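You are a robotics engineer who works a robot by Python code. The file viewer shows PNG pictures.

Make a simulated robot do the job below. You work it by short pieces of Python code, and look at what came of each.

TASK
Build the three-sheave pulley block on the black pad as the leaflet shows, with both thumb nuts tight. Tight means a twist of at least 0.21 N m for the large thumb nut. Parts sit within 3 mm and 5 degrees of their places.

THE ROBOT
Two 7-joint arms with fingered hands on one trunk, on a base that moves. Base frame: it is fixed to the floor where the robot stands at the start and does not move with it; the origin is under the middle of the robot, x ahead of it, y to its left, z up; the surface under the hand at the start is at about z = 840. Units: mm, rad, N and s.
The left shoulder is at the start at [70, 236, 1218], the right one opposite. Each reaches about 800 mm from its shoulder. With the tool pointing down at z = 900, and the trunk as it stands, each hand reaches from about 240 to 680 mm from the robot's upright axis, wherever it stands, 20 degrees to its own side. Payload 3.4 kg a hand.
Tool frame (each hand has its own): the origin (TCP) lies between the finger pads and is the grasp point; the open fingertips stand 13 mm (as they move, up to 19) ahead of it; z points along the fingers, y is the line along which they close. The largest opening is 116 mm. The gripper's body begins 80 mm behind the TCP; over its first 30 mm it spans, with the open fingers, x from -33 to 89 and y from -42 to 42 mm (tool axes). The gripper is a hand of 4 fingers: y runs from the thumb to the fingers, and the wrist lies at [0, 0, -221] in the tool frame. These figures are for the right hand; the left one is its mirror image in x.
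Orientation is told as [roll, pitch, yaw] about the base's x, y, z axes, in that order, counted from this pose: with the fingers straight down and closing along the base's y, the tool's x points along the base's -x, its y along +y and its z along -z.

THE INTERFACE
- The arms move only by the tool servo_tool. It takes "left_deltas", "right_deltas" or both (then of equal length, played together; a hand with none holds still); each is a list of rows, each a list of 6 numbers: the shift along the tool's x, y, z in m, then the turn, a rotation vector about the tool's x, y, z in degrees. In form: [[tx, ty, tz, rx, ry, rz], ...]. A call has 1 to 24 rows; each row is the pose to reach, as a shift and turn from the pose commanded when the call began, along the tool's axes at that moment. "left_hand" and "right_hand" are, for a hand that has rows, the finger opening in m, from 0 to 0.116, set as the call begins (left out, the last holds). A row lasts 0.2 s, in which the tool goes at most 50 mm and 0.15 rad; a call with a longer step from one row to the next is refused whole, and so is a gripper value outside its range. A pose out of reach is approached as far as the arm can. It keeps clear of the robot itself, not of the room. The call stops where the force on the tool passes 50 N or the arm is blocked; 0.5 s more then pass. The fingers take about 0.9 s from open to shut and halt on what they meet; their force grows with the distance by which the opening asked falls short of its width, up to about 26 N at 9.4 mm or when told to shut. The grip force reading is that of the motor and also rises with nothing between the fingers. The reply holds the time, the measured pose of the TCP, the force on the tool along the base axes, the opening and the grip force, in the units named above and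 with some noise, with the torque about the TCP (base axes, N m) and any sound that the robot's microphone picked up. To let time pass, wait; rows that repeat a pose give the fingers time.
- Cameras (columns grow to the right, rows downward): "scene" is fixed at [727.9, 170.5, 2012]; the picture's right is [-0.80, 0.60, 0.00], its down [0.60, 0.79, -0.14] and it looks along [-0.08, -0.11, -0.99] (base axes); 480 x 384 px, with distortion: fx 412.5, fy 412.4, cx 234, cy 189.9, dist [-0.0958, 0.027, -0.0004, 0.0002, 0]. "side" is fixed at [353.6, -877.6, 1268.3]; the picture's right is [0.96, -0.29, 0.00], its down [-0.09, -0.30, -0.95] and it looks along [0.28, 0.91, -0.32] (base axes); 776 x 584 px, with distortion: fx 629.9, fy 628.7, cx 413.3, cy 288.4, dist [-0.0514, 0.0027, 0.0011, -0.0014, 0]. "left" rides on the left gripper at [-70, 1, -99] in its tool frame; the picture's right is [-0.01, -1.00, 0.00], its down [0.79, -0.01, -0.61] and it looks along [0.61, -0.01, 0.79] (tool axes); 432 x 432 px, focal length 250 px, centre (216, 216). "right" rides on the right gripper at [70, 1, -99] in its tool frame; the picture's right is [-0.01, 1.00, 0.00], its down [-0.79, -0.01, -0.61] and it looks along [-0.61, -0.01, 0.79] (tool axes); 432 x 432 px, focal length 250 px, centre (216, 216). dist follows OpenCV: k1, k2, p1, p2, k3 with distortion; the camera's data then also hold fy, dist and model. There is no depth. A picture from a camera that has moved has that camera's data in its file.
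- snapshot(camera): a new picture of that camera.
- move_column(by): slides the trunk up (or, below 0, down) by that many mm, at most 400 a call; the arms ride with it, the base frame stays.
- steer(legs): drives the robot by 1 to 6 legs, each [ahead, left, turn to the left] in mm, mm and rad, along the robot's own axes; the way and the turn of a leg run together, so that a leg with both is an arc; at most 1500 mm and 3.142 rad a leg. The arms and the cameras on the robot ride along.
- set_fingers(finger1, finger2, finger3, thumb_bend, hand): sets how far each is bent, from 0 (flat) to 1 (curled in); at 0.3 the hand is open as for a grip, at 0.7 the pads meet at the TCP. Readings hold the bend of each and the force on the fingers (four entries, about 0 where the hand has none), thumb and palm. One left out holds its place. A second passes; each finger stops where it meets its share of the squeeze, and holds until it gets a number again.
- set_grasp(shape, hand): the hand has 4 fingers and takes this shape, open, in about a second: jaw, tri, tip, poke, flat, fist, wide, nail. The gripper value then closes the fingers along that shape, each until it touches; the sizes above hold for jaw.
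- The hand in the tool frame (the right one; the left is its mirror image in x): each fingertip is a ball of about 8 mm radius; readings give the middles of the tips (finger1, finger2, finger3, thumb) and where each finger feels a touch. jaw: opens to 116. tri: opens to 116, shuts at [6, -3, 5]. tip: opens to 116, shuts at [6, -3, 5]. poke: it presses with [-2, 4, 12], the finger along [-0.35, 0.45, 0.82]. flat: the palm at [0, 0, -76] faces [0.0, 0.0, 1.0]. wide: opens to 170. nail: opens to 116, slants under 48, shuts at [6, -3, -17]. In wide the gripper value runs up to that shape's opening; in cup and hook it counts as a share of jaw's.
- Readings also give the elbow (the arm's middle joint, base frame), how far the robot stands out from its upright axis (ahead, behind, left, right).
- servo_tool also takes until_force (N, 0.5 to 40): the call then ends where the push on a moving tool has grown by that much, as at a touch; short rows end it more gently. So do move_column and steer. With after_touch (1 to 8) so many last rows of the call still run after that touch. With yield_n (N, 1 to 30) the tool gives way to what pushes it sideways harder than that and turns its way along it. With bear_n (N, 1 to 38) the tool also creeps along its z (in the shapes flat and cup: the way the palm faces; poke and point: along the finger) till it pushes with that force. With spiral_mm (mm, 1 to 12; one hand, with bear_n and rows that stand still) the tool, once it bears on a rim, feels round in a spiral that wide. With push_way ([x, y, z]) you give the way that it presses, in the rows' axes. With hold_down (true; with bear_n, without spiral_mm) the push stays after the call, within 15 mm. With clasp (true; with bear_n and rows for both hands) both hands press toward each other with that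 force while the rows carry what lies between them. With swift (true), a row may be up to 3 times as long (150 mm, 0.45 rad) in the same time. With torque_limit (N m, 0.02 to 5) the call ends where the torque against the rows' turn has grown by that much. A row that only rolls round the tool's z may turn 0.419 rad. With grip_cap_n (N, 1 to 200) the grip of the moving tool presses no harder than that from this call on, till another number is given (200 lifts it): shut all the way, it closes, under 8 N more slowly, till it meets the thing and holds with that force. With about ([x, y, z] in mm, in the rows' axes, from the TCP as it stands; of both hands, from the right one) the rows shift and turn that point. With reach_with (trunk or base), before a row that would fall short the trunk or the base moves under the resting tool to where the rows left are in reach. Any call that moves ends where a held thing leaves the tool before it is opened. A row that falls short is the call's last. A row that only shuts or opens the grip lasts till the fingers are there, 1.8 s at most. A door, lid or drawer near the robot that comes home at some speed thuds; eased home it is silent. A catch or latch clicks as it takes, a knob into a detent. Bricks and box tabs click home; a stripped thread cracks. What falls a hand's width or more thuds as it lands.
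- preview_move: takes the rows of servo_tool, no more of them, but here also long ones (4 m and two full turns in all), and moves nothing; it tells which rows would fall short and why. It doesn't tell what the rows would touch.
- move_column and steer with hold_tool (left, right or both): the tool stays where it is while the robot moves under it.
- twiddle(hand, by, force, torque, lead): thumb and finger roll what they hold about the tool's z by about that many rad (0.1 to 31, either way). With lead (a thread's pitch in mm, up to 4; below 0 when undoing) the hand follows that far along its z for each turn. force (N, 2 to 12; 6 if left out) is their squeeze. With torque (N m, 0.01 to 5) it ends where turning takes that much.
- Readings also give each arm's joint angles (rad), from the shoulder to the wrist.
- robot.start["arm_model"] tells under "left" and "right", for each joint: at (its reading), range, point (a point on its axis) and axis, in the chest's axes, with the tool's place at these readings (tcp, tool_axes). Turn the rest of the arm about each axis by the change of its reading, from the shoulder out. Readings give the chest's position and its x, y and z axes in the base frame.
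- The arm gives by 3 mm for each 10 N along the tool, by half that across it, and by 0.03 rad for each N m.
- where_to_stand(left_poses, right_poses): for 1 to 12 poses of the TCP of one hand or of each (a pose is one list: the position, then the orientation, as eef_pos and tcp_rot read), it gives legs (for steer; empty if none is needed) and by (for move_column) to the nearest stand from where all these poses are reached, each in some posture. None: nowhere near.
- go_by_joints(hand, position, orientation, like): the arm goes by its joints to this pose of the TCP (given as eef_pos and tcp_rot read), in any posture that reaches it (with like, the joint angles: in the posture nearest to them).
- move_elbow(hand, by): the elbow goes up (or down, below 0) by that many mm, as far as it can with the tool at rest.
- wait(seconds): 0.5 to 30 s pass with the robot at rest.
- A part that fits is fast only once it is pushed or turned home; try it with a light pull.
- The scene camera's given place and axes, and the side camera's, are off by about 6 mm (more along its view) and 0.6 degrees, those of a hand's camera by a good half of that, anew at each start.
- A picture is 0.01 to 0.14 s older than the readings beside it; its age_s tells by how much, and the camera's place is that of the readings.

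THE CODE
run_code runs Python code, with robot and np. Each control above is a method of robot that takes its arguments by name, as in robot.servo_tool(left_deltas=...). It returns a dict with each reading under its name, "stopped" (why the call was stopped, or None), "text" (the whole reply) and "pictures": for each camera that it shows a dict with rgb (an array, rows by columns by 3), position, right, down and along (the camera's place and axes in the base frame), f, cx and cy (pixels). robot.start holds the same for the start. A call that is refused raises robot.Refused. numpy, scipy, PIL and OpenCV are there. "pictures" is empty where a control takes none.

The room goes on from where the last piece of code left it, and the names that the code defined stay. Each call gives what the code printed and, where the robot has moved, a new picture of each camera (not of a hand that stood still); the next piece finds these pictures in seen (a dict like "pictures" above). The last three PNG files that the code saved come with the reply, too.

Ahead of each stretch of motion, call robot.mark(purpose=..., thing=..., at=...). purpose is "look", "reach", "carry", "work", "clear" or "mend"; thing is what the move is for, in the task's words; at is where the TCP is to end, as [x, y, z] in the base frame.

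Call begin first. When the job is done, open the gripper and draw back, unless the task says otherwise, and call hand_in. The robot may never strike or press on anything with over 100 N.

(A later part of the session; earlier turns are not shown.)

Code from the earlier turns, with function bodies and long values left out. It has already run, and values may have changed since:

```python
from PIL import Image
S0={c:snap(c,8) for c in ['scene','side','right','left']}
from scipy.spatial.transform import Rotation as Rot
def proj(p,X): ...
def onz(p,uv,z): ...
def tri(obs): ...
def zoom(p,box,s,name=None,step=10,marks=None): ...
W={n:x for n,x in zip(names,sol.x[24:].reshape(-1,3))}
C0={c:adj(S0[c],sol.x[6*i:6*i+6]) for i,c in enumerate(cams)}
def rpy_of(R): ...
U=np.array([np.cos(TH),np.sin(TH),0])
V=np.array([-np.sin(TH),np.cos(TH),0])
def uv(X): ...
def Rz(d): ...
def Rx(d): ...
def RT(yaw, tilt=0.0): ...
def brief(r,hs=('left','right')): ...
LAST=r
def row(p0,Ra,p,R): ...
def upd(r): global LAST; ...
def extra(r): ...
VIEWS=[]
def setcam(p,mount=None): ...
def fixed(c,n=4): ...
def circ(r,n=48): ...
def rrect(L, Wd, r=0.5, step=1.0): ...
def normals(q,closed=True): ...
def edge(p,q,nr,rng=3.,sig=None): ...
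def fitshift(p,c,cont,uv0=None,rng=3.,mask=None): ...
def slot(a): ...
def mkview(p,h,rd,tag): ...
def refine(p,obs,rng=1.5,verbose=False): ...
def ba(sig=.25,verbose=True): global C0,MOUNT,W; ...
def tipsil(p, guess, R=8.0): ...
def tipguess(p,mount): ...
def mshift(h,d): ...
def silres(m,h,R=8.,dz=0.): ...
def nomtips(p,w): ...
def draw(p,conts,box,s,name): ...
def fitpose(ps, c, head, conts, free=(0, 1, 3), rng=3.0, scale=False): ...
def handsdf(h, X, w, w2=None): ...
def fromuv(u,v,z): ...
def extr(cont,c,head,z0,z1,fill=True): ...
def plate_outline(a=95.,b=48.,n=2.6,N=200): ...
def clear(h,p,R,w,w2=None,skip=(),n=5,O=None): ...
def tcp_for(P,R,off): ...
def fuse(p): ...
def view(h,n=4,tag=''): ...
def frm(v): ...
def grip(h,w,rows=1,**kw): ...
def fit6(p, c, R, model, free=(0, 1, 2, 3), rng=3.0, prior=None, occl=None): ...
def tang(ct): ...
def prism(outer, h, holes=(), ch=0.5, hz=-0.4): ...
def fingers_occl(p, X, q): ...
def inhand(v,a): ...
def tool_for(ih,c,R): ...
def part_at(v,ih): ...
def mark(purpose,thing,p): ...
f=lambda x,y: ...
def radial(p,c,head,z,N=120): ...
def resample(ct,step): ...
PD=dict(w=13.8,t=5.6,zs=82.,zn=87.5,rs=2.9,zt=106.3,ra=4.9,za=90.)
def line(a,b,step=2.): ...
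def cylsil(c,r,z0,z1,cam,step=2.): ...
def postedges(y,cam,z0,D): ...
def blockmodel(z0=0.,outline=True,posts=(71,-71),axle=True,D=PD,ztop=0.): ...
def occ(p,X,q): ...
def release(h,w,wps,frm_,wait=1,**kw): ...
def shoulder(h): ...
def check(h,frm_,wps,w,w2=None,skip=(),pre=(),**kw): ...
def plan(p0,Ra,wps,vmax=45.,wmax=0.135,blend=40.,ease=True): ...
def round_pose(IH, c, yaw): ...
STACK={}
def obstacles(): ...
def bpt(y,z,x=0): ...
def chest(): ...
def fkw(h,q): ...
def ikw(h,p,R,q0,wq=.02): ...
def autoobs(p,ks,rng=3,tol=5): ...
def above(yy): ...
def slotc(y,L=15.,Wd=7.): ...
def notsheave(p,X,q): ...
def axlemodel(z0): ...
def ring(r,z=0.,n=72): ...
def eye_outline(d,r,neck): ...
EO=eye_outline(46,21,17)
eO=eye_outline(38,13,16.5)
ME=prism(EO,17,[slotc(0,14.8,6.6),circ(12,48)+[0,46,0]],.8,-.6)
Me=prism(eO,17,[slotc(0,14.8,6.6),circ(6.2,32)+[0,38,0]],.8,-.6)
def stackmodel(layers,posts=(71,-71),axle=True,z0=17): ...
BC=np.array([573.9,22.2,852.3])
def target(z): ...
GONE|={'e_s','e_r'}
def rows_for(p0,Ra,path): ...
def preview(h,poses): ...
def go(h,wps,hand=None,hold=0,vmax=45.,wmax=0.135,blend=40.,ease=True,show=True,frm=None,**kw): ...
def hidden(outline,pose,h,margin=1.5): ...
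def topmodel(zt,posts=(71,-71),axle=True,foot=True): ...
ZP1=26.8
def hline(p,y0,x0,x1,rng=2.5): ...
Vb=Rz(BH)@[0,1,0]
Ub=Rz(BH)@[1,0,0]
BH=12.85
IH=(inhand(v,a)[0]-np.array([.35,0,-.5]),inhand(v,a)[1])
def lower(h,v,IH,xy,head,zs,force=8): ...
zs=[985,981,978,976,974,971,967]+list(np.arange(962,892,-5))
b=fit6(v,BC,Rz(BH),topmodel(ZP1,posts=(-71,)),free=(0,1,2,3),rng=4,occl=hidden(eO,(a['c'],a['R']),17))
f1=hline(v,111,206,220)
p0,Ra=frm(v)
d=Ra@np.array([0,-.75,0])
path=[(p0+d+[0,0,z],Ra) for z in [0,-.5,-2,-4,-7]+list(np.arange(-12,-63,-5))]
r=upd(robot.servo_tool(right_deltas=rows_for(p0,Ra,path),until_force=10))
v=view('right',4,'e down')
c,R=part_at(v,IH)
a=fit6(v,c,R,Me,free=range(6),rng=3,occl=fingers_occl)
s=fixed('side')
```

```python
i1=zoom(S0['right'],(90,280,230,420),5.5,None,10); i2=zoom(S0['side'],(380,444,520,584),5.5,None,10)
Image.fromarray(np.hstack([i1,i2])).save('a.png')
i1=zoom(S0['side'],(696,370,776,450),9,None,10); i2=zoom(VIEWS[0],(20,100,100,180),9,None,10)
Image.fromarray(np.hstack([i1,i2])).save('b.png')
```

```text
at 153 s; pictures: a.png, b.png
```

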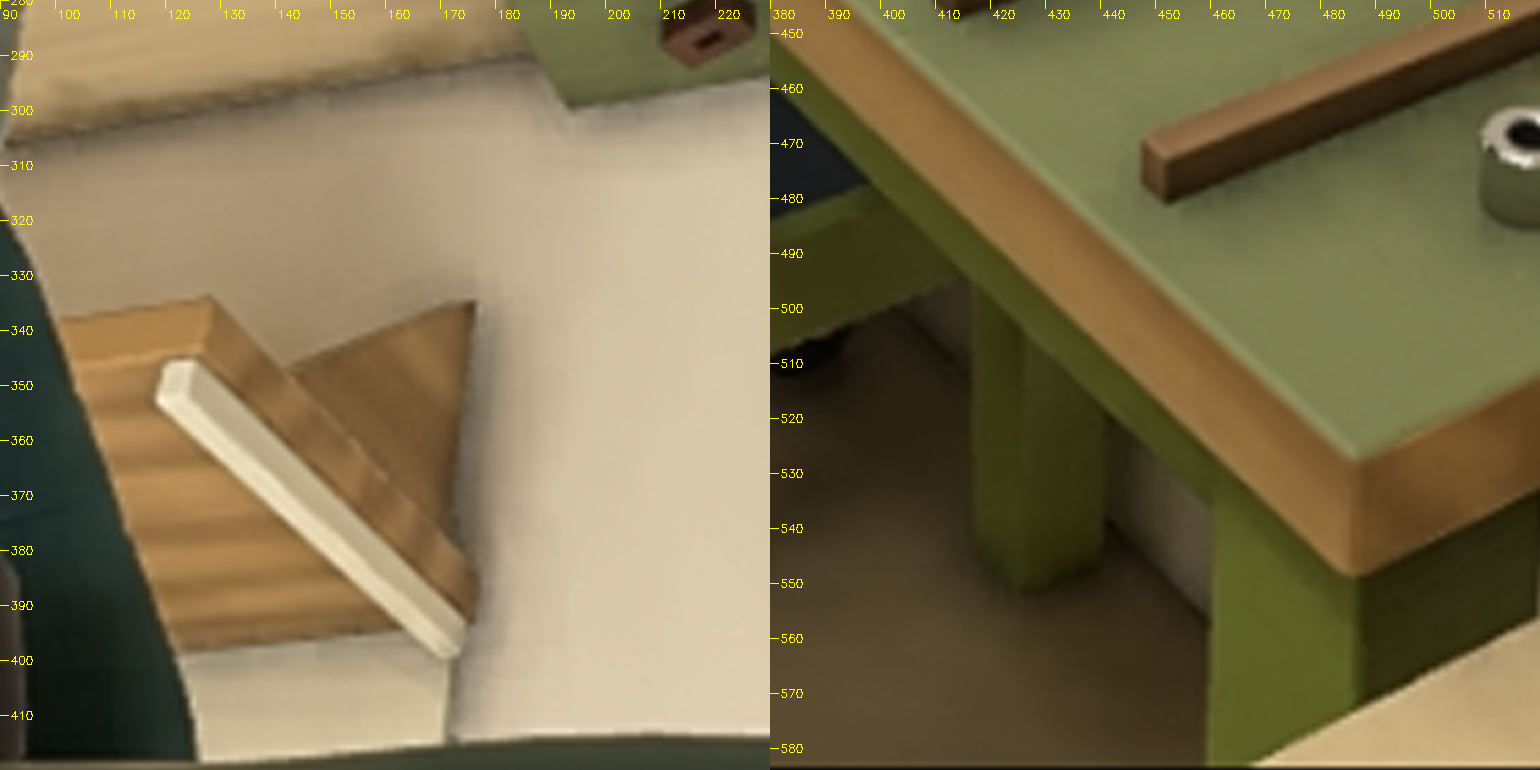

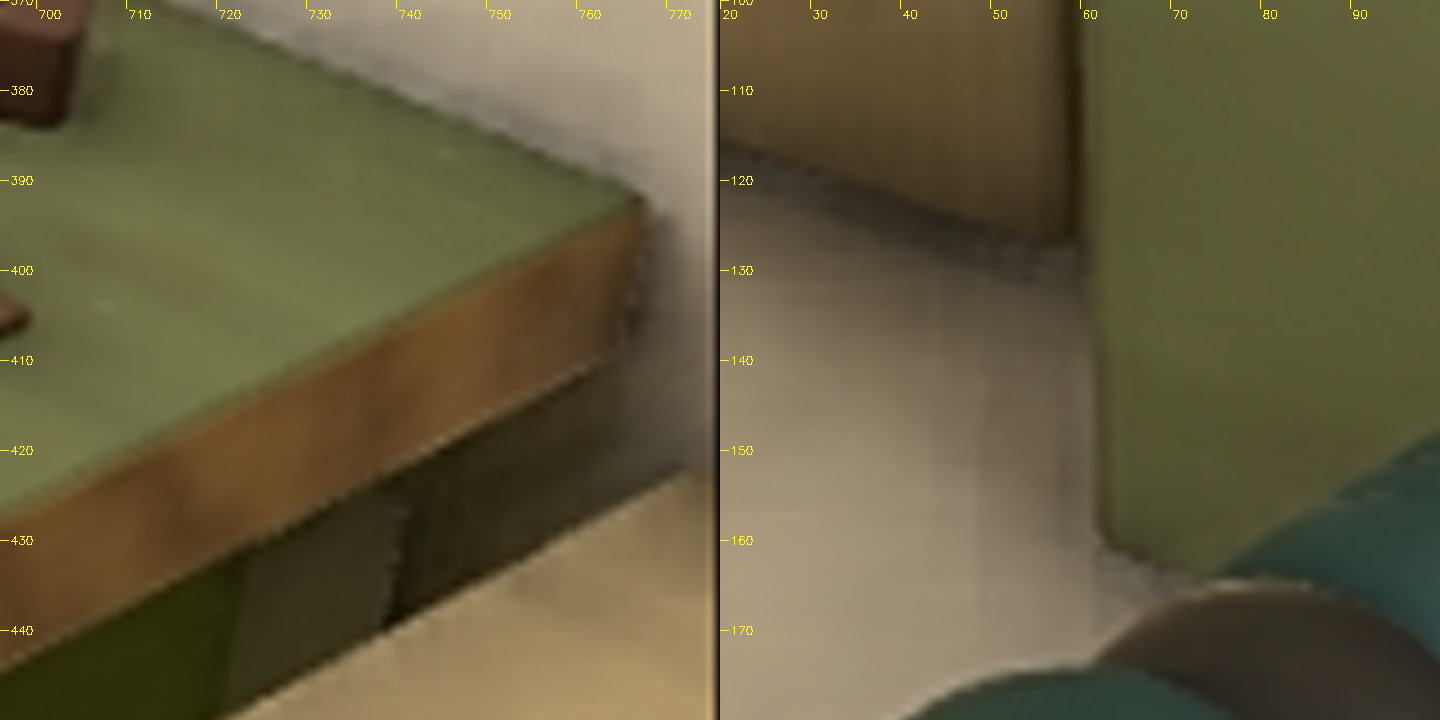

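```python
print('floor junction',uv(onz(C0['side'],(441,538.5),0)),uv(onz(C0['side'],(459,557),0)),uv(onz(C0['side'],(404,502),0)))
X,e=tri([(S0['right'],(127.5,344)),(C0['side'],(712.3,276))]); print('shelf front',uv(X),e)
print('shelf back',uv(onz(S0['right'],(176,393),X[2])),uv(onz(S0['right'],(124,398.5),X[2])))
STACK['e']=lambda:extr(eO,bpt(-71,0),BH+180,879.7,896.7)
cE=np.array([958.0,-93.1,857.]); hE=212.4
for lean in [0,4,6]:
    RE=RT(hE+90)@Rx(lean); pE=tcp_for(cE+[0,0,-7.3+lean*.45],RE,[25,0,5]); print(lean,uv(pE),uv(pE+RE@[0,0,-221.]),clear('right',pE,RE,50,skip=['E_s','E_r']))
```

```text
floor junction [970.36 282.67   0.  ] [970.1  193.56   0.  ] [966.73 483.06   0.  ]
shelf front [ 751.91 -553.4  1058.24] [array([ 0.12, -0.64]), array([ 0.4 , -0.72])]
shelf back [ 975.29 -556.08 1058.24] [ 975.62 -677.08 1058.24]
0 [ 909.87 -358.88  854.7 ] [ 909.87 -358.88 1075.7 ] [(-4.4, 'wall', 'prox-1+1'), (28.8, 'w1', 'dist-1-1'), (29.7, 'barw1', 'dist-1-1'), (62.7, 'pR', 'prox+1-1'), (74.7, 'w2', 'dist-1-1')]
4 [ 910.2  -358.77  856.49] [ 924.9  -354.11 1076.95] [(-7.1, 'wall', 'prox-1+1'), (31.8, 'barw1', 'dist-1-1'), (31.8, 'w1', 'dist-1-1'), (67.7, 'pR', 'dist+1-1'), (77.2, 'w2', 'dist-1-1')]
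6 [ 910.37 -358.72  857.37] [ 932.39 -351.74 1077.16] [(-12.4, 'wall', 'joint'), (32.8, 'barw1', 'dist-1-1'), (33.1, 'w1', 'dist-1-1'), (69.9, 'pR', 'dist+1-1'), (78.3, 'w2', 'dist-1-1')]
at 153 s; pictures: none, as the robot has not moved
```

```python
_ob2=obstacles
def obstacles():
    O=_ob2(); g=np.mgrid[-560:330:3,840:1300:3].reshape(2,-1); O['wall']=fromuv(np.full(g.shape[1],974.5),g[0],g[1]); return O
for lean,off in [(-5,25),(-5,22),(-7,22),(-7,24)]:
    RE=RT(hE+90)@Rx(lean); pE=tcp_for(cE+[0,0,-17+8.8+33*np.sin(np.radians(-lean))],RE,[off,0,5]); print(lean,off,uv(pE),uv(pE+RE@[0,0,-221.]),clear('right',pE,RE,49,skip=['E_s','E_r'],n=3))
RE=RT(hE+90)@Rx(-6); pE=tcp_for(cE+[0,0,-4.8],RE,[23,0,5])
p0,Ra=frm(v); up_=(p0+[0,0,90],Ra)
pre=pE-U*14+[0,0,30]
wps=[(fromuv(760,-320,975),RT(293)@Rx(-3)),(pre-U*30+[0,0,25],RE),(pre,RE)]
check('right',up_,wps,50,pre=[up_]); print(preview('right',[up_]+wps+[(pE,RE)]))
```

```text
-5 25 [ 909.45 -359.01  856.66] [ 891.09 -364.82 1076.82] [(1.9, 'wall', 'prox-1+1'), (26.8, 'w1', 'dist-1-1'), (28.5, 'barw1', 'dist-1-1')]
-5 22 [ 908.55 -356.15  856.66] [ 890.19 -361.97 1076.82] [(2.8, 'wall', 'prox-1+1'), (28.4, 'w1', 'dist-1-1'), (30.6, 'barw1', 'dist-1-1')]
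-7 22 [ 908.38 -356.2   857.78] [ 882.71 -364.33 1077.14] [(4.5, 'wall', 'prox-1+1'), (27.6, 'w1', 'dist-1-1'), (30.2, 'barw1', 'dist-1-1')]
-7 24 [ 908.99 -358.11  857.78] [ 883.31 -366.24 1077.14] [(3.8, 'wall', 'prox-1+1'), (26.6, 'w1', 'dist-1-1'), (28.8, 'barw1', 'dist-1-1')]
13 rows; reach 261 493 clear [((17.2, 'wall', 'prox-1+1'), 12), ((18.0, 'tipR', 'dist+1-1'), 1), ((21.3, 'wall', 'prox-1+1'), 11)]
every row is in reach
every row is in reach
right fingertips at the last pose, as now bent (base frame): [[983.0, -81.0, 855.0], [996.0, -117.0, 854.0], [967.0, -136.0, 850.0], [940.0, -108.0, 850.0]]
at 153 s; pictures: scene, side
```

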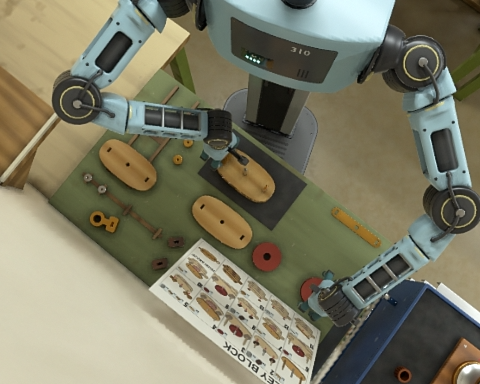

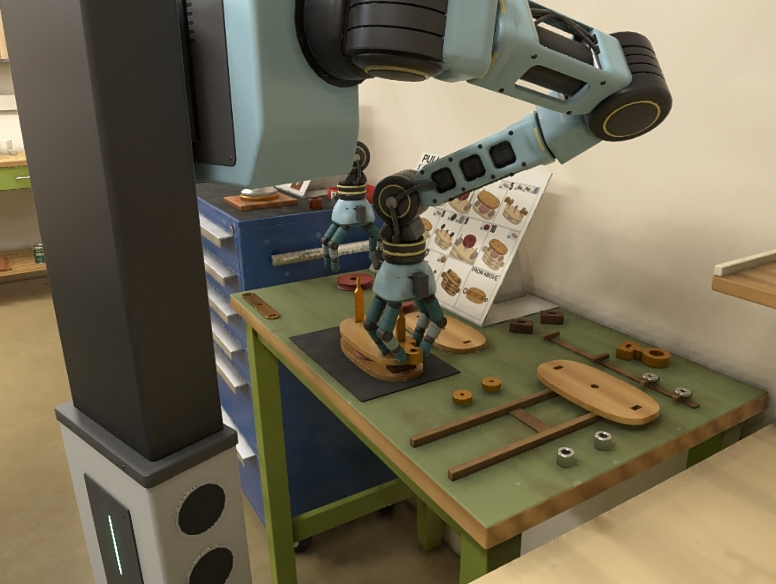

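```python
RE=RT(hE+90)@Rx(-5); pE=tcp_for(cE+[0,0,-5.4],RE,[23,0,5]); pre=pE-U*9+[0,0,27]
wps=[(fromuv(760,-320,975),RT(293)@Rx(-3)),(pre-U*30+[0,0,25],RE),(pre,RE)]
mark('clear','small eye',up_[0])
r=release('right',50,[up_],(p0,Ra),wait=2,vmax=40)
mark('reach','large eye',pE)
r=go('right',wps,hand=50,frm=up_,hold=3); extra(r)
v=view('right',6,'pre E')
a=fit6(v,cE,Rz(hE),ME,free=(0,1,2,3),rng=4,occl=fingers_occl); print(a['c'],a['head'],a['e'])
print('rear edge',[uv(onz(v,q,840)) for q in []])
zoom(v,(60,40,340,280),5,'a.png',20,np.vstack([a['pts'][0],proj(v,fromuv(np.full(30,974.5),np.linspace(-450,-250,30),np.full(30,840.)))]))
s=fixed('side'); zoom(s,(320,260,450,395),7,'b.png')
```

```text
t 155.2 stopped: None
  right [593.0, -66.9, 983.1] [  0.86   0.29 -76.32] F [0.3, -0.2, -0.1] w 51.3 g 0.1 q [1.569, 0.578, -2.047, 2.421, -1.96, 1.269, -0.89]
  > right joints allow a turn about the tool's z of: [4.363, -2.269]
t 158.9 stopped: None
  right [962.0, -114.6, 883.6] [  4.87  -0.06 -57.47] F [0.0, 0.0, 0.5] w 51.3 g 0.2 q [1.428, 0.794, -2.08, 1.262, -1.531, 0.881, -2.628]
  err [0.74 0.46 0.02] [-0.12  0.08  0.13]
  > right joints allow a turn about the tool's z of: [5.585, -0.349]
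view 45 pre E tcp [ 961.66 -114.95  883.77] d [-0.69 -0.69  0.34]
[955.88 -91.49 859.04] -147.15455800745522 0.32588154531472147
rear edge []
at 159 s; pictures: scene, right, side, a.png, b.png
```

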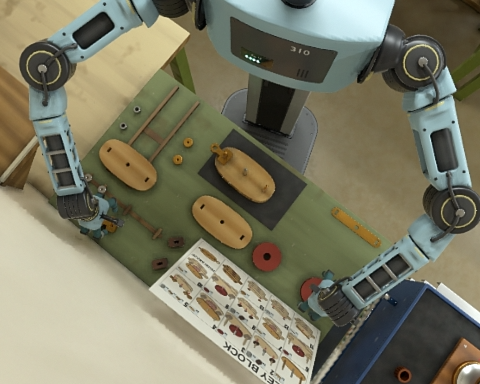

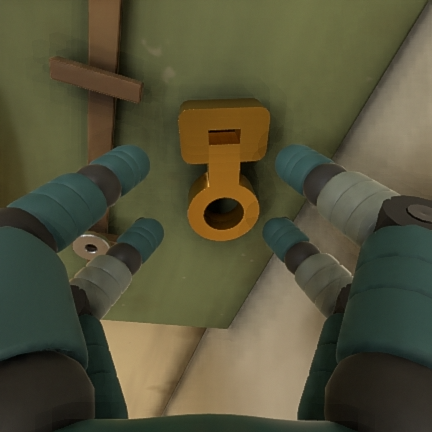

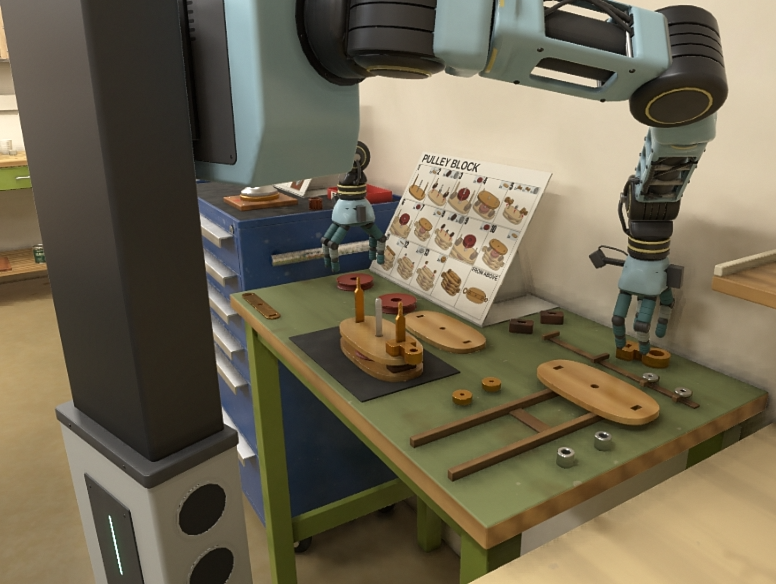

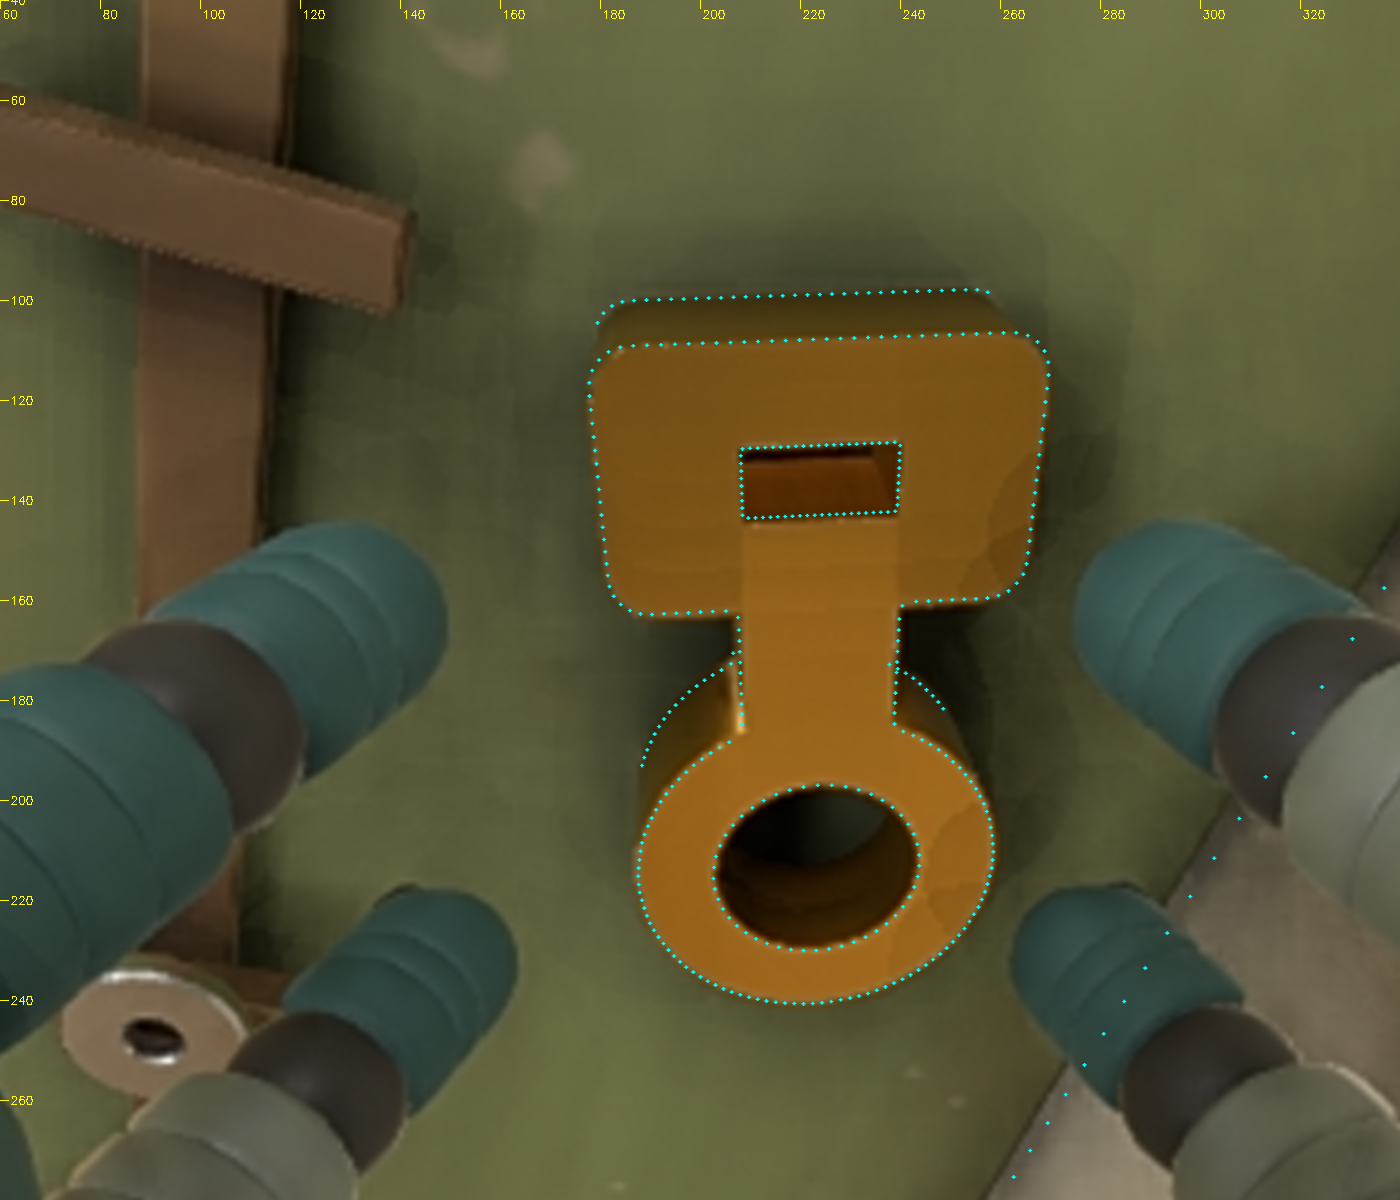

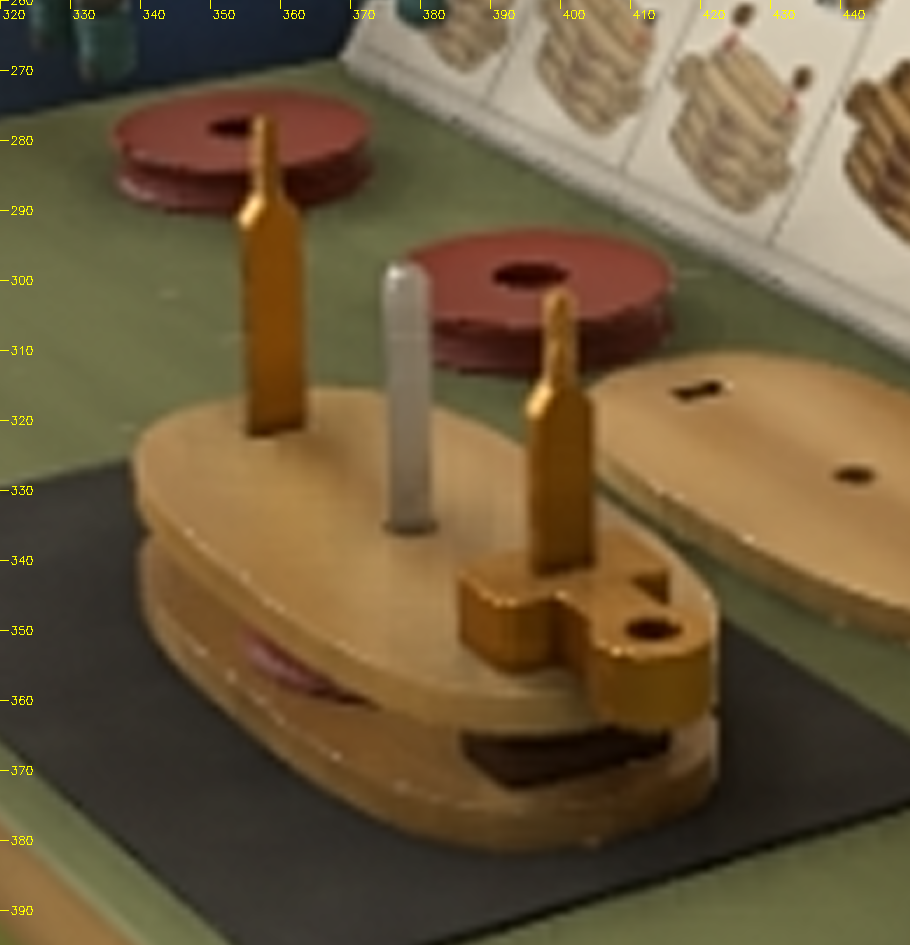

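```python
a2=fit6(v,np.r_[a['c'][:2],858.],a['R'],ME,free=(0,1,3),rng=3,occl=fingers_occl); print(a2['c'],a2['head'])
RE=RT(a2['head']+90)@Rx(-5); pE=tcp_for(a2['c']+[0,0,-5.6]-U*.8,RE,[23,0,5])
r=go('right',[(pE-U*1+[0,0,18],RE),(pE,RE)],frm=frm(v),vmax=8,blend=4,until_force=4); extra(r); print(r['right_finger forces'])
if not r['stopped']: r=grip('right',26,grip_cap_n=20); print(r.get('right_touch'))
v=view('right',6,'grip E')
a=fit6(v,a2['c'],a2['R'],ME,free=range(6),rng=5,occl=fingers_occl); print(a['c'],a['head'],a['x'],a['e'])
IH=inhand(v,a); print(IH[0]); GONE|={'E_s','E_r'}
zoom(v,(120,100,320,300),6,'a.png',20,a['pts'][0])
```

```text
[956.25 -91.81 858.  ] -147.21224532396997
t 160.6 stopped: None
  right [968.3, -109.9, 858.0] [  4.98   0.11 -57.18] F [-0.6, 0.6, 0.7] w 51.3 g 0.1 q [1.344, 0.723, -2.056, 1.127, -1.492, 0.841, -2.698]
  err [0.73 1.69 0.62] [0.09 0.07 0.03]
  > right joints allow a turn about the tool's z of: [5.76, -0.175]
[0.0, 0.0, 0.0, 0.0, 0.0, 0.1]
t 161.4 stopped: None
  right [970.3, -111.0, 856.8] [  4.87   0.   -57.18] F [-0.2, 0.8, -0.4] w 38.2 g 14.1 q [1.342, 0.723, -2.058, 1.126, -1.492, 0.841, -2.698]
  tips [[18.4, 26.2, 4.9], [-18.9, 23.5, 4.0], [-18.6, -23.9, 4.4], [18.9, -25.8, 4.3]] ff [13.2, 10.8, 10.8, 0.1, 13.2, 0.0]
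  > right joints allow a turn about the tool's z of: [5.76, -0.175]
[[19.6, 21.2, 4.8], [-20.5, 19.3, 2.7], [-20.7, -19.2, 4.1], [18.9, -20.5, 3.6]]
view 46 grip E tcp [ 969.21 -111.04  856.42] d [-2.19 -0.08 -0.75]
[957.46 -92.   859.72] -147.3485000019034 [ 1.21 -0.19  1.72 -0.14 -0.58  0.07] 0.2906625946755916
[22.36  0.75 -3.25]
at 161 s; pictures: scene, right, side, a.png
```

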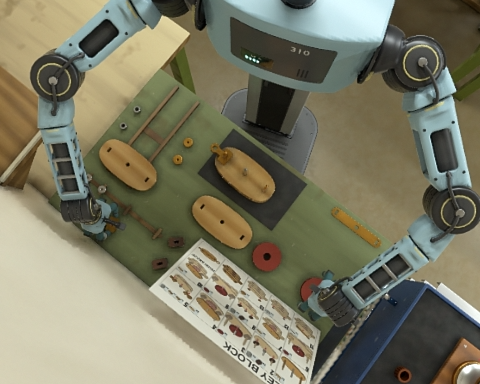

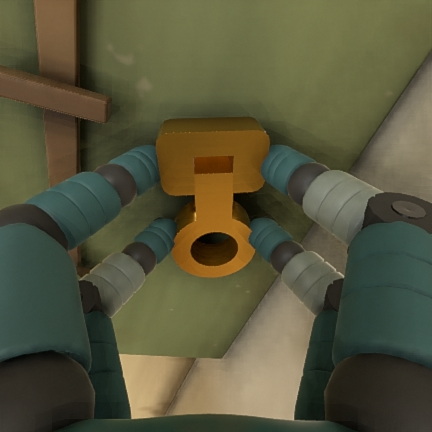

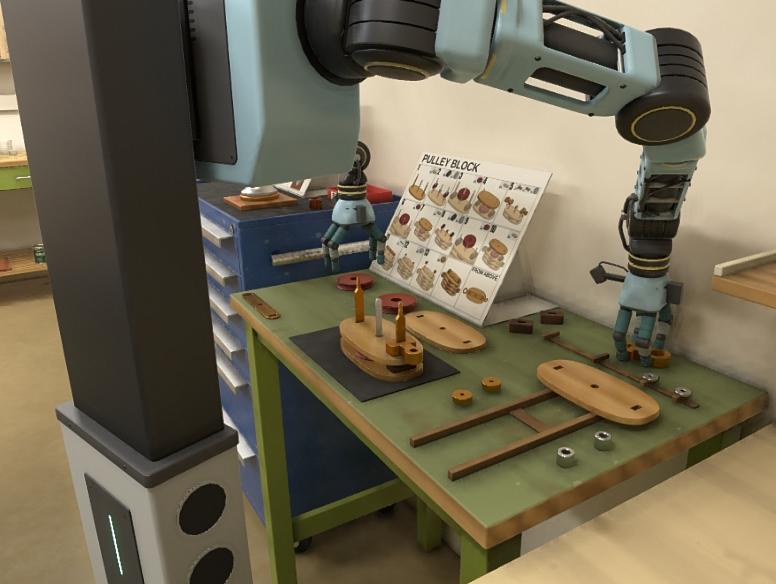

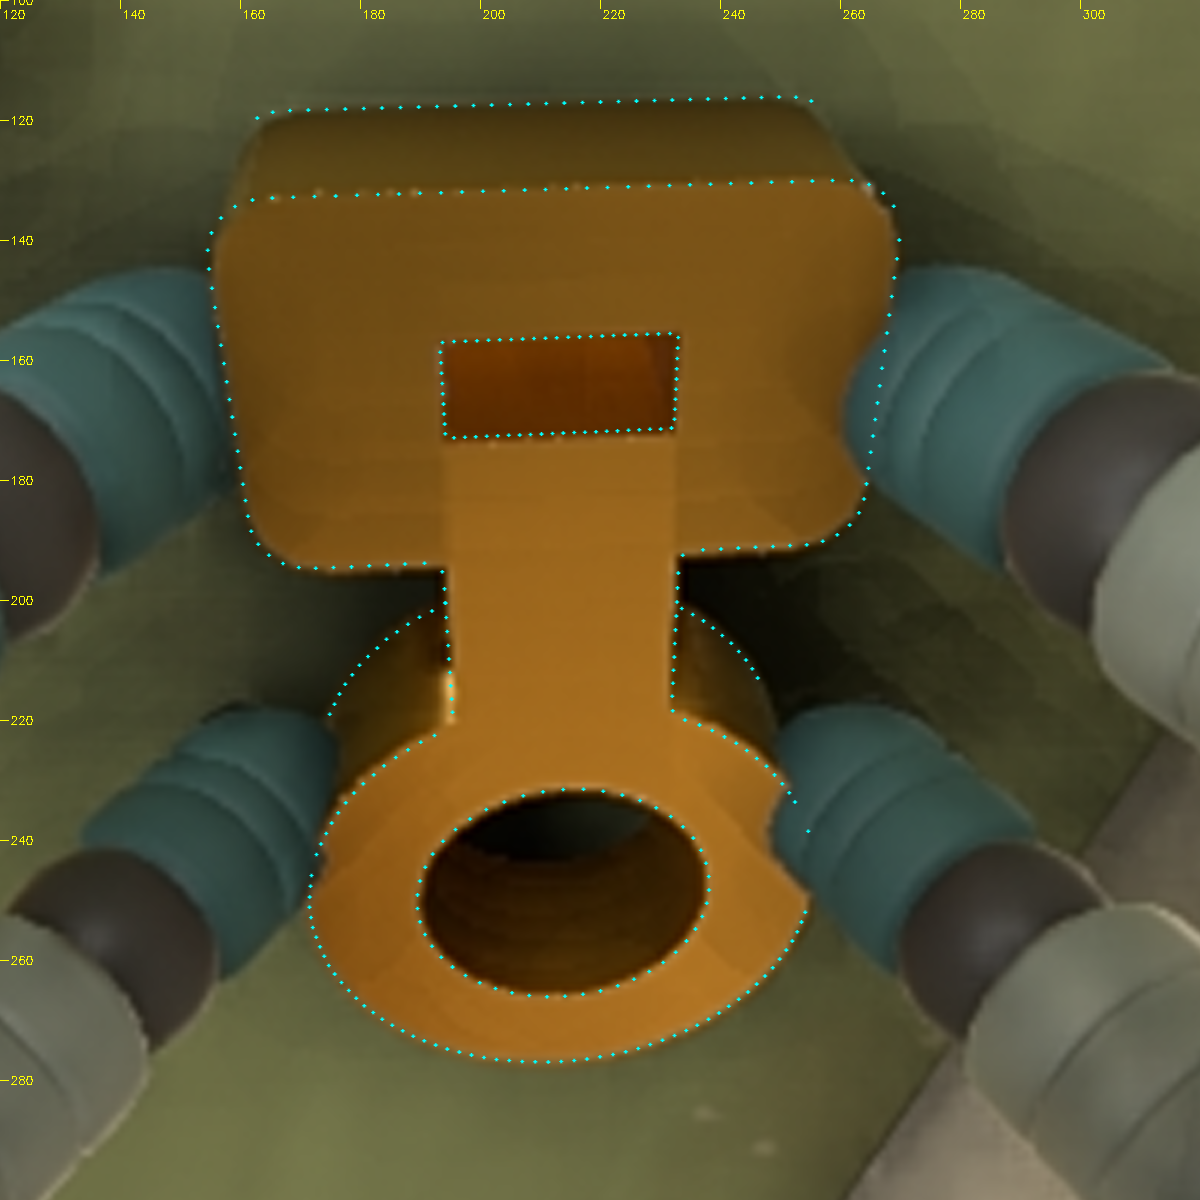

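```python
ph,Rh=tool_for(IH,bpt(71,105+14+17),Rz(BH)); p0,Ra=frm(v); L5=Rx(-5)
print(np.degrees(rpy_of(Rh)))
wps=[(p0-U*14+[0,0,35],RT(298)@L5),(fromuv(790,-310,950),RT(245)@L5),(fromuv(650,-160,1005),RT(165)@L5),(ph+U*15-V*15+[0,0,10],RT(113)@L5),(ph,Rh)]
check('right',frm(v),wps,40,wmax=.145)
pe,Re_=tool_for(IH,bpt(71,44.4),Rz(BH)); print(clear('right',pe,Re_,50,skip=['p1']))
```

```text
[  4.81  -0.58 103.06]
28 rows; reach 366 507 clear [((12.1, 'wall', 'prox-1+1'), 0), ((24.1, 'tipL', 'dist+1-1'), 27), ((25.7, 'tipL', 'dist+1+1'), 25)]
every row is in reach
[(12.0, 'tipL', 'prox+1+1'), (12.3, 's1L', 'dist+1-1'), (25.5, 'base', 'dist+1-1'), (37.0, 'sh1', 'dist+1-1'), (49.3, 'axle', 'cam')]
at 161 s; pictures: scene, side
```

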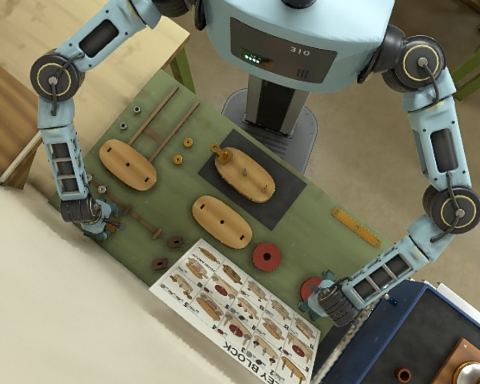

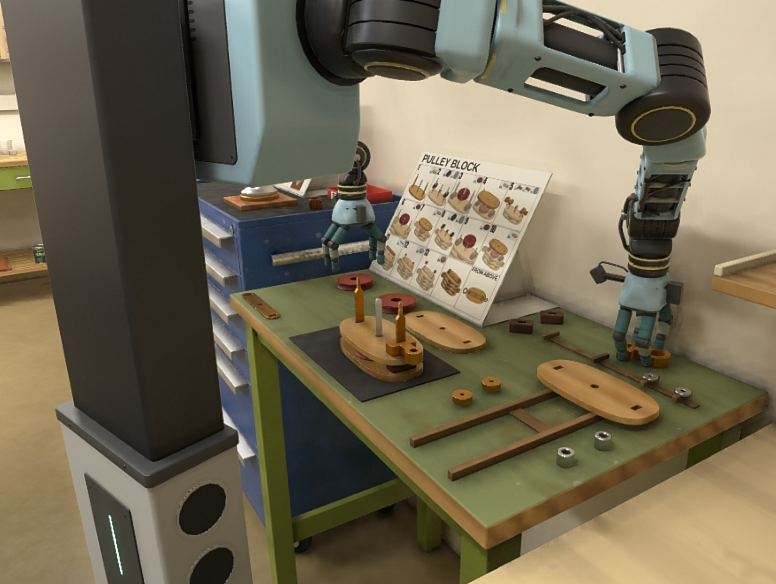

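```python
print(brief(LAST) if LAST else None)
print(IH[0] if isinstance(IH,(tuple,list)) else IH)
print(len(wps))
for w_ in wps: print(np.round(w_[0],1), np.round(np.degrees(rpy_of(w_[1])),1))
print(pe, ph)
```

```text
t 161.4 stopped: None
  left [615.1, 398.2, 896.5] [  0.11   0.06 103.02] F [0.6, 0.2, 0.3] w 88.2 g 0.1 q [1.211, 0.777, -1.663, 1.264, -1.724, 1.166, 0.176]
  right [970.3, -111.0, 856.8] [  4.87   0.   -57.18] F [-0.2, 0.8, -0.4] w 38.2 g 14.1 q [1.342, 0.723, -2.058, 1.126, -1.492, 0.841, -2.698]
None
[22.36  0.75 -3.25]
5
[ 955.7 -114.6  891.4] [  5.   0. -62.]
[843.  -97.6 950. ] [   5.    0. -115.]
[ 669.3   11.6 1005. ] [  5.   0. 165.]
[571.8 102.7 995.2] [  5.   0. 113.]
[553.5 113.3 985.2] [  4.8  -0.6 103.1]
[553.51 113.35 893.63] [553.51 113.35 985.23]
at 161 s; pictures: none, as the robot has not moved
```

```python
mark('carry','large eye',pe)
r=go('right',wps,frm=frm(v),hold=3,wmax=.145)
extra(r)
v=view('right',4,'E hover')
c,R=part_at(v,IH); print(c, np.degrees(rpy_of(R)) if False else '')
print(PD)
```

```text
t 168.7 stopped: None
  right [551.0, 113.6, 983.5] [  4.64  -0.4  103.42] F [0.0, 0.3, -1.8] w 38.0 g 20.0 q [1.508, 0.012, -1.868, 1.702, -1.607, 1.241, 2.042]
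  err [-2.51  0.25 -1.73] [-0.14 -0.21  0.36]
  > right joints allow a turn about the tool's z of: [0.873, -4.887]
view 47 E hover tcp [551.65 113.59 983.41] d [ 1.3  -0.03 -0.17]
[556.37  91.7  986.54] 
{'w': 14.0, 't': 6.0, 'zs': 78.6, 'zn': 84.1, 'rs': 3.0, 'zt': 105.0, 'ra': 4.9, 'za': 89.0}
at 169 s; pictures: scene, right, side
```

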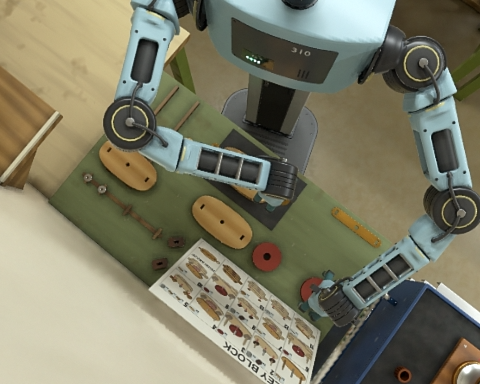

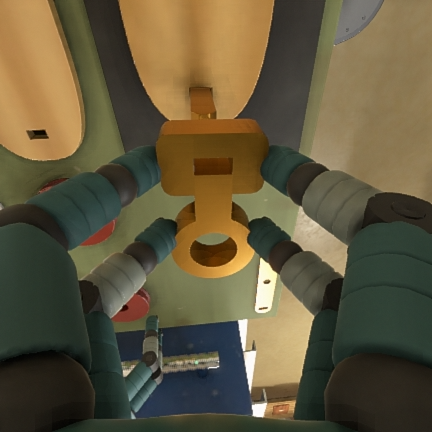

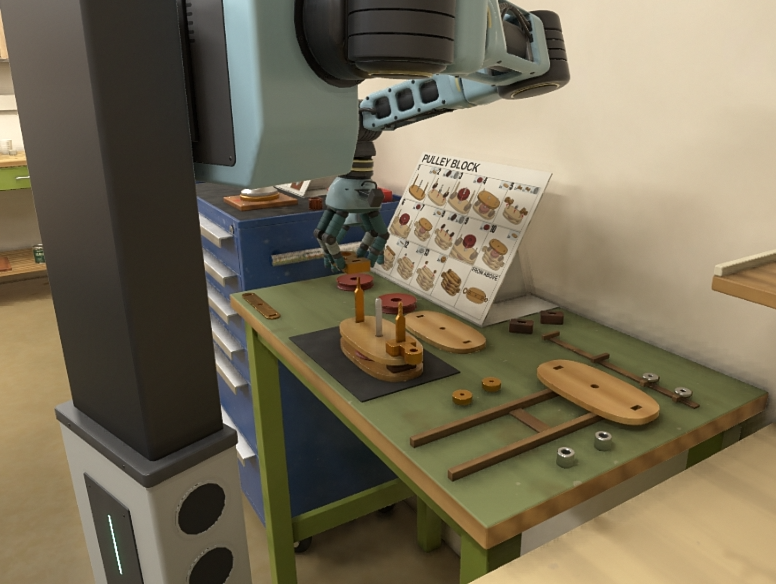

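```python
a=fit6(v,c,R,ME,free=(0,1,2,3,4,5),rng=3,prior=[2,2,1,3,2,2],occl=fingers_occl)
print(a['c'],a['x'],a['e'],a['n'],a['head'])
IH2=inhand(v,a); print(IH2[0], IH[0])
bm=topmodel(27.2,posts=(71,),axle=False)
b=fit6(v,BC,Rz(BH),bm,free=(0,1,2,3),rng=3,prior=[2,2,2,1,2,2],occl=hidden(EO,(a['c'],a['R']),17))
print(b['c'],b['x'],b['e'],b['n'],b['head'])
print('post nominal',bpt(71,0))
P=[bpt(71,z)+sx*7*Ub+sy*3*Vb for z in (27.2,78.6) for sx in(1,-1) for sy in (1,-1)]
zoom(v,(140,60,290,210),6,'a.png',marks=np.vstack([a['pts'][0],b['pts'][0],proj(v,np.array(P))]));
zoom(v,(170,70,250,150),11,'b.png');
```

```text
[556.3   92.49 986.15] [-0.07  0.8  -0.39 -0.25  0.12  1.03] 0.2864893626891909 368 12.948931964039707
[21.58  0.6  -2.86] [22.36  0.75 -3.25]
[573.58  20.91 853.47] [-0.32 -1.29  1.17 -0.25  0.    0.  ] 0.1704609374155886 95 12.604301835567629
post nominal [558.11  91.42 852.3 ]
at 169 s; pictures: a.png, b.png
```

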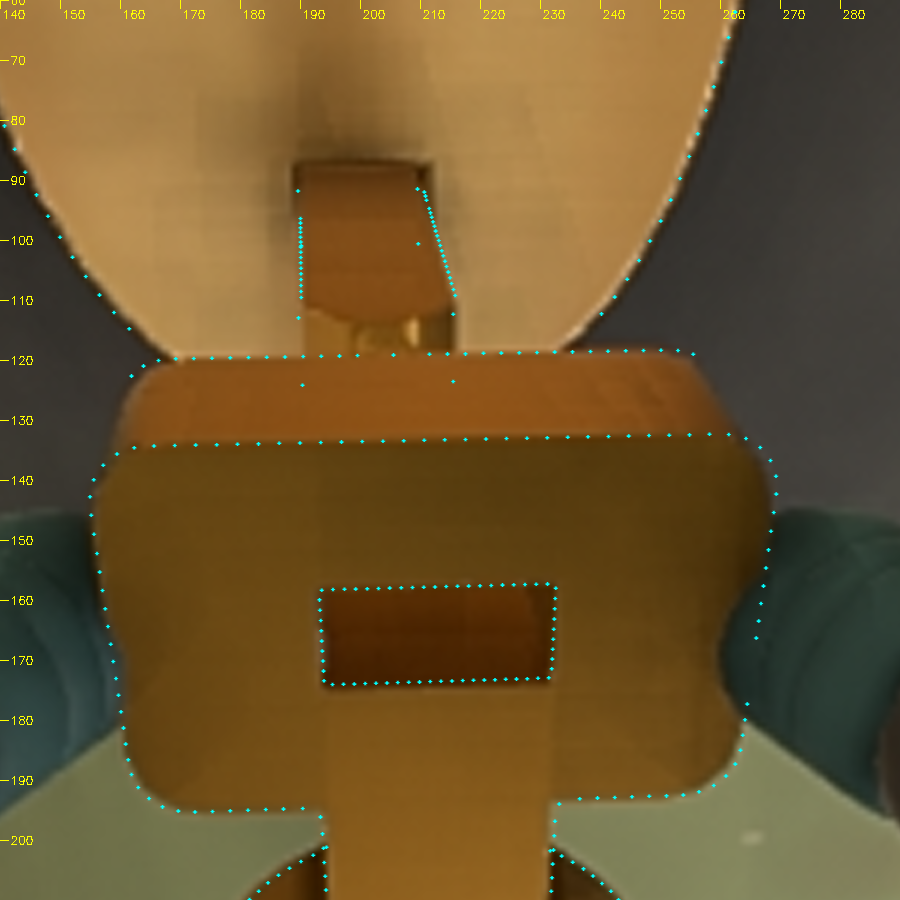

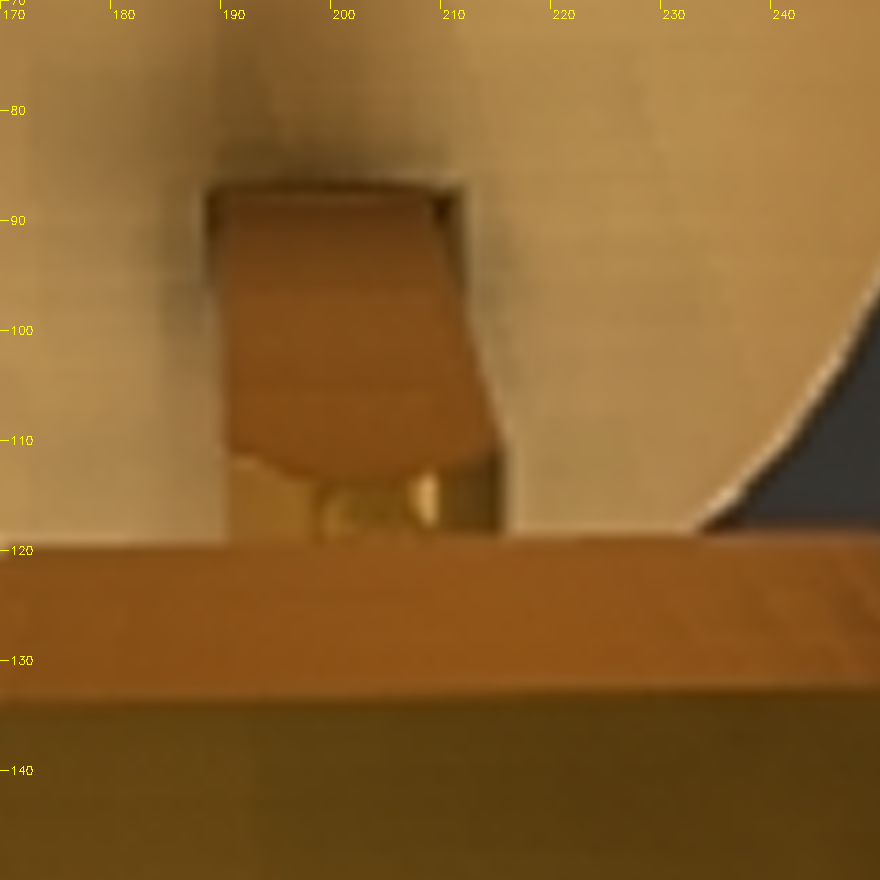

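```python
f=hline(v,86.5,192,208); print('foot edge',f)
for z in (879.1,879.7,880.5): print(z, onz(v,[200.4,f[1]],z)+4*Vb)
s1=hline(v,111.3,191,194); s2=hline(v,110.8,212,215); print(s1,s2)
for z in (930.9,): 
    A=onz(v,[190.3,s1[1]],z); B=onz(v,[216.0,s2[1]],z); print(A,B,np.linalg.norm(A-B),(A+B)/2+3*Vb)
print(b['c']+b['R']@[0,71,0])
# stud silhouette
print(onz(v,[204.0,113.3],936.4)+3*Vb)
```

```text
foot edge [200.    86.45]
879.1 [557.91  89.15 879.1 ]
879.7 [557.95  89.04 879.7 ]
880.5 [558.   88.9 880.5]
[192.5 111.5] [213.5  111.56]
[565.39  89.31 930.9 ] [551.78  86.49 930.9 ] 13.903388450669986 [557.91  90.82 930.9 ]
[558.09  90.2  853.47]
[557.85  90.19 936.4 ]
at 169 s; pictures: none, as the robot has not moved
```

```python
IH=IH2
r=lower('right',v,IH,(558.1,89.9),12.75,[982,977.5,974,970,962,956,951,946,930,912,902,897.5,894],force=9)
v=view('right',4,'E lowered'); print(part_at(v,IH)[0])
```

```text
t 173.0 stopped: None
  right [554.2, 111.0, 896.5] [  3.67  -0.63 102.73] F [0.1, 0.0, 6.6] w 38.0 g 20.0 q [1.347, -0.044, -2.011, 1.548, -1.751, 1.108, 2.026]
  > right joints allow a turn about the tool's z of: [1.047, -4.887]
view 48 E lowered tcp [554.81 111.78 896.06] d [ 1.22  1.56 -0.89]
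[559.19  90.62 898.7 ]
at 173 s; pictures: scene, right, side
```

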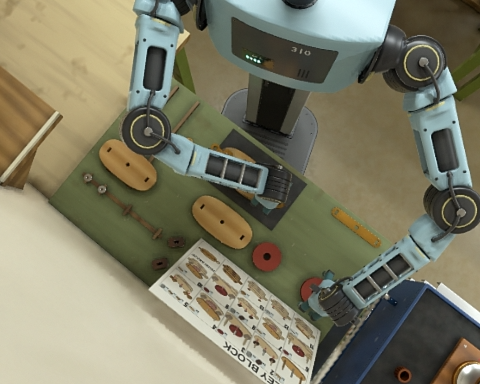

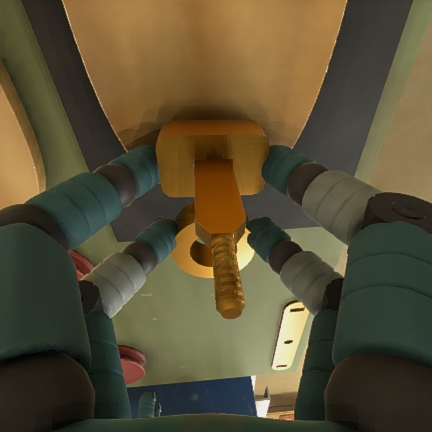

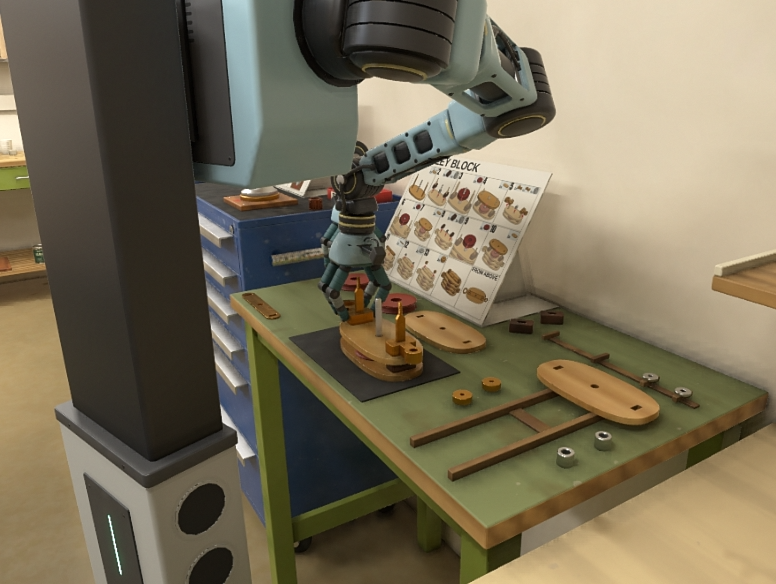

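```python
c,R=part_at(v,IH)
a=fit6(v,c,R,ME,free=(0,1,2,3,4,5),rng=3,prior=[2,2,1,3,2,2],occl=fingers_occl)
print(a['c'],a['x'],a['e'],a['n'],a['head'], np.degrees(Rot.from_matrix(Rz(-a['head'])@a['R']).as_rotvec()))
b=fit6(v,BC,Rz(BH),bm,free=(0,1,2,3),rng=4,prior=[2,2,2,1,2,2],occl=hidden(EO,(a['c'],a['R']),17))
print(b['c'],b['x'],b['e'],b['n'],b['head'])
zoom(v,(120,70,300,330),3.5,'a.png',marks=np.vstack([a['pts'][0],b['pts'][0]]));
s=fixed('side'); zoom(s,(320,270,440,390),8,'b.png');
print(STACK.keys(), GONE); print({k:np.round(W[k],1) for k in W})
```

```text
[559.18  90.75 899.45] [-0.01  0.13  0.75  0.12 -0.72 -0.26] 0.21498021561751307 330 12.454099223996835 [-0.52 -0.37 -0.  ]
[574.39  22.82 853.7 ] [ 0.49  0.62  1.4  -0.15  0.    0.  ] 0.14463877935621908 57 12.702172232689358
dict_keys(['s1L', 's1R', 'sh1', 'p1', 'e']) {'shR', 'e_s', 'spD', 'b1', 'e_r', 'E_r', 'pL', 'spC', 'E_s'}
{'E_r': array([ 982.5, -132.1,  856.5]), 'E_s': array([957.6, -93.4, 856.5]), 'axle': array([574.2,  22.4, 940.8]), 'b1': array([ 640.2, -341.9,  855.6]), 'b2': array([ 706.8, -328.2,  855.6]), 'b3': array([ 767.8, -311.6,  855.6]), 'e_r': array([ 575.6, -135.4,  856.4]), 'e_s': array([ 576.9, -173.4,  856.4]), 'estop': array([130.1, 119.3, 222. ]), 'lamp': array([ 135.5, -123.7,  239.5]), 'n1': array([ 645.6, -156. ,  853.3]), 'n2': array([ 699.6, -132.6,  853.3]), 'pL_c': array([519.7, 310.6, 848.9]), 'pL_l': array([498.4, 378.2, 848.9]), 'pL_r': array([542.3, 243.6, 848.9]), 'pM_c': array([704.3,  87.6, 848.9]), 'pM_l': array([686. , 156. , 848.9]), 'pM_r': array([723.2,  18.9, 848.9]), 'pR_c': array([ 822.9, -205.7,  861.1]), 'pR_l': array([ 804.7, -137. ,  861.1]), 'pR_r': array([ 841.3, -274.5,  861.1]), 'pad_fl': array([608.5, 192.1, 841.7]), 'pad_fr': array([677.6, -68.5,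 841.7]), 'pad_nl': array([444.7, 147.8, 841.7]), 'pad_nr': array([ 514.3, -112.3,  841.7]), 'shL': array([616.2, 398.9, 855.2]), 'shM': array([663.2, 240. , 855.3]), 'shR': array([763.7, -66.3, 855.3]), 'spA': array([841.2,  55.7, 856.4]), 'spB': array([912.8,  76.5, 856.5]), 'spC': array([ 997.2, -195. ,  856.4]), 'spD': array([616.5, 318.3, 856.5]), 'st_c': array([409.8, 330.2, 843.5]), 'st_l': array([391.4, 398.8, 843.5]), 'st_r': array([428.3, 261.7, 843.5]), 'tab_nl': array([354.7, 427.8, 838.8]), 'tipL': array([558.7,  90.9, 957.1]), 'tipR': array([589.2, -47.4, 957.1]), 'w1': array([ 924.4, -193.9,  854.6]), 'w2': array([ 938.7, -247.2,  854.6])}
at 173 s; pictures: a.png, b.png
```

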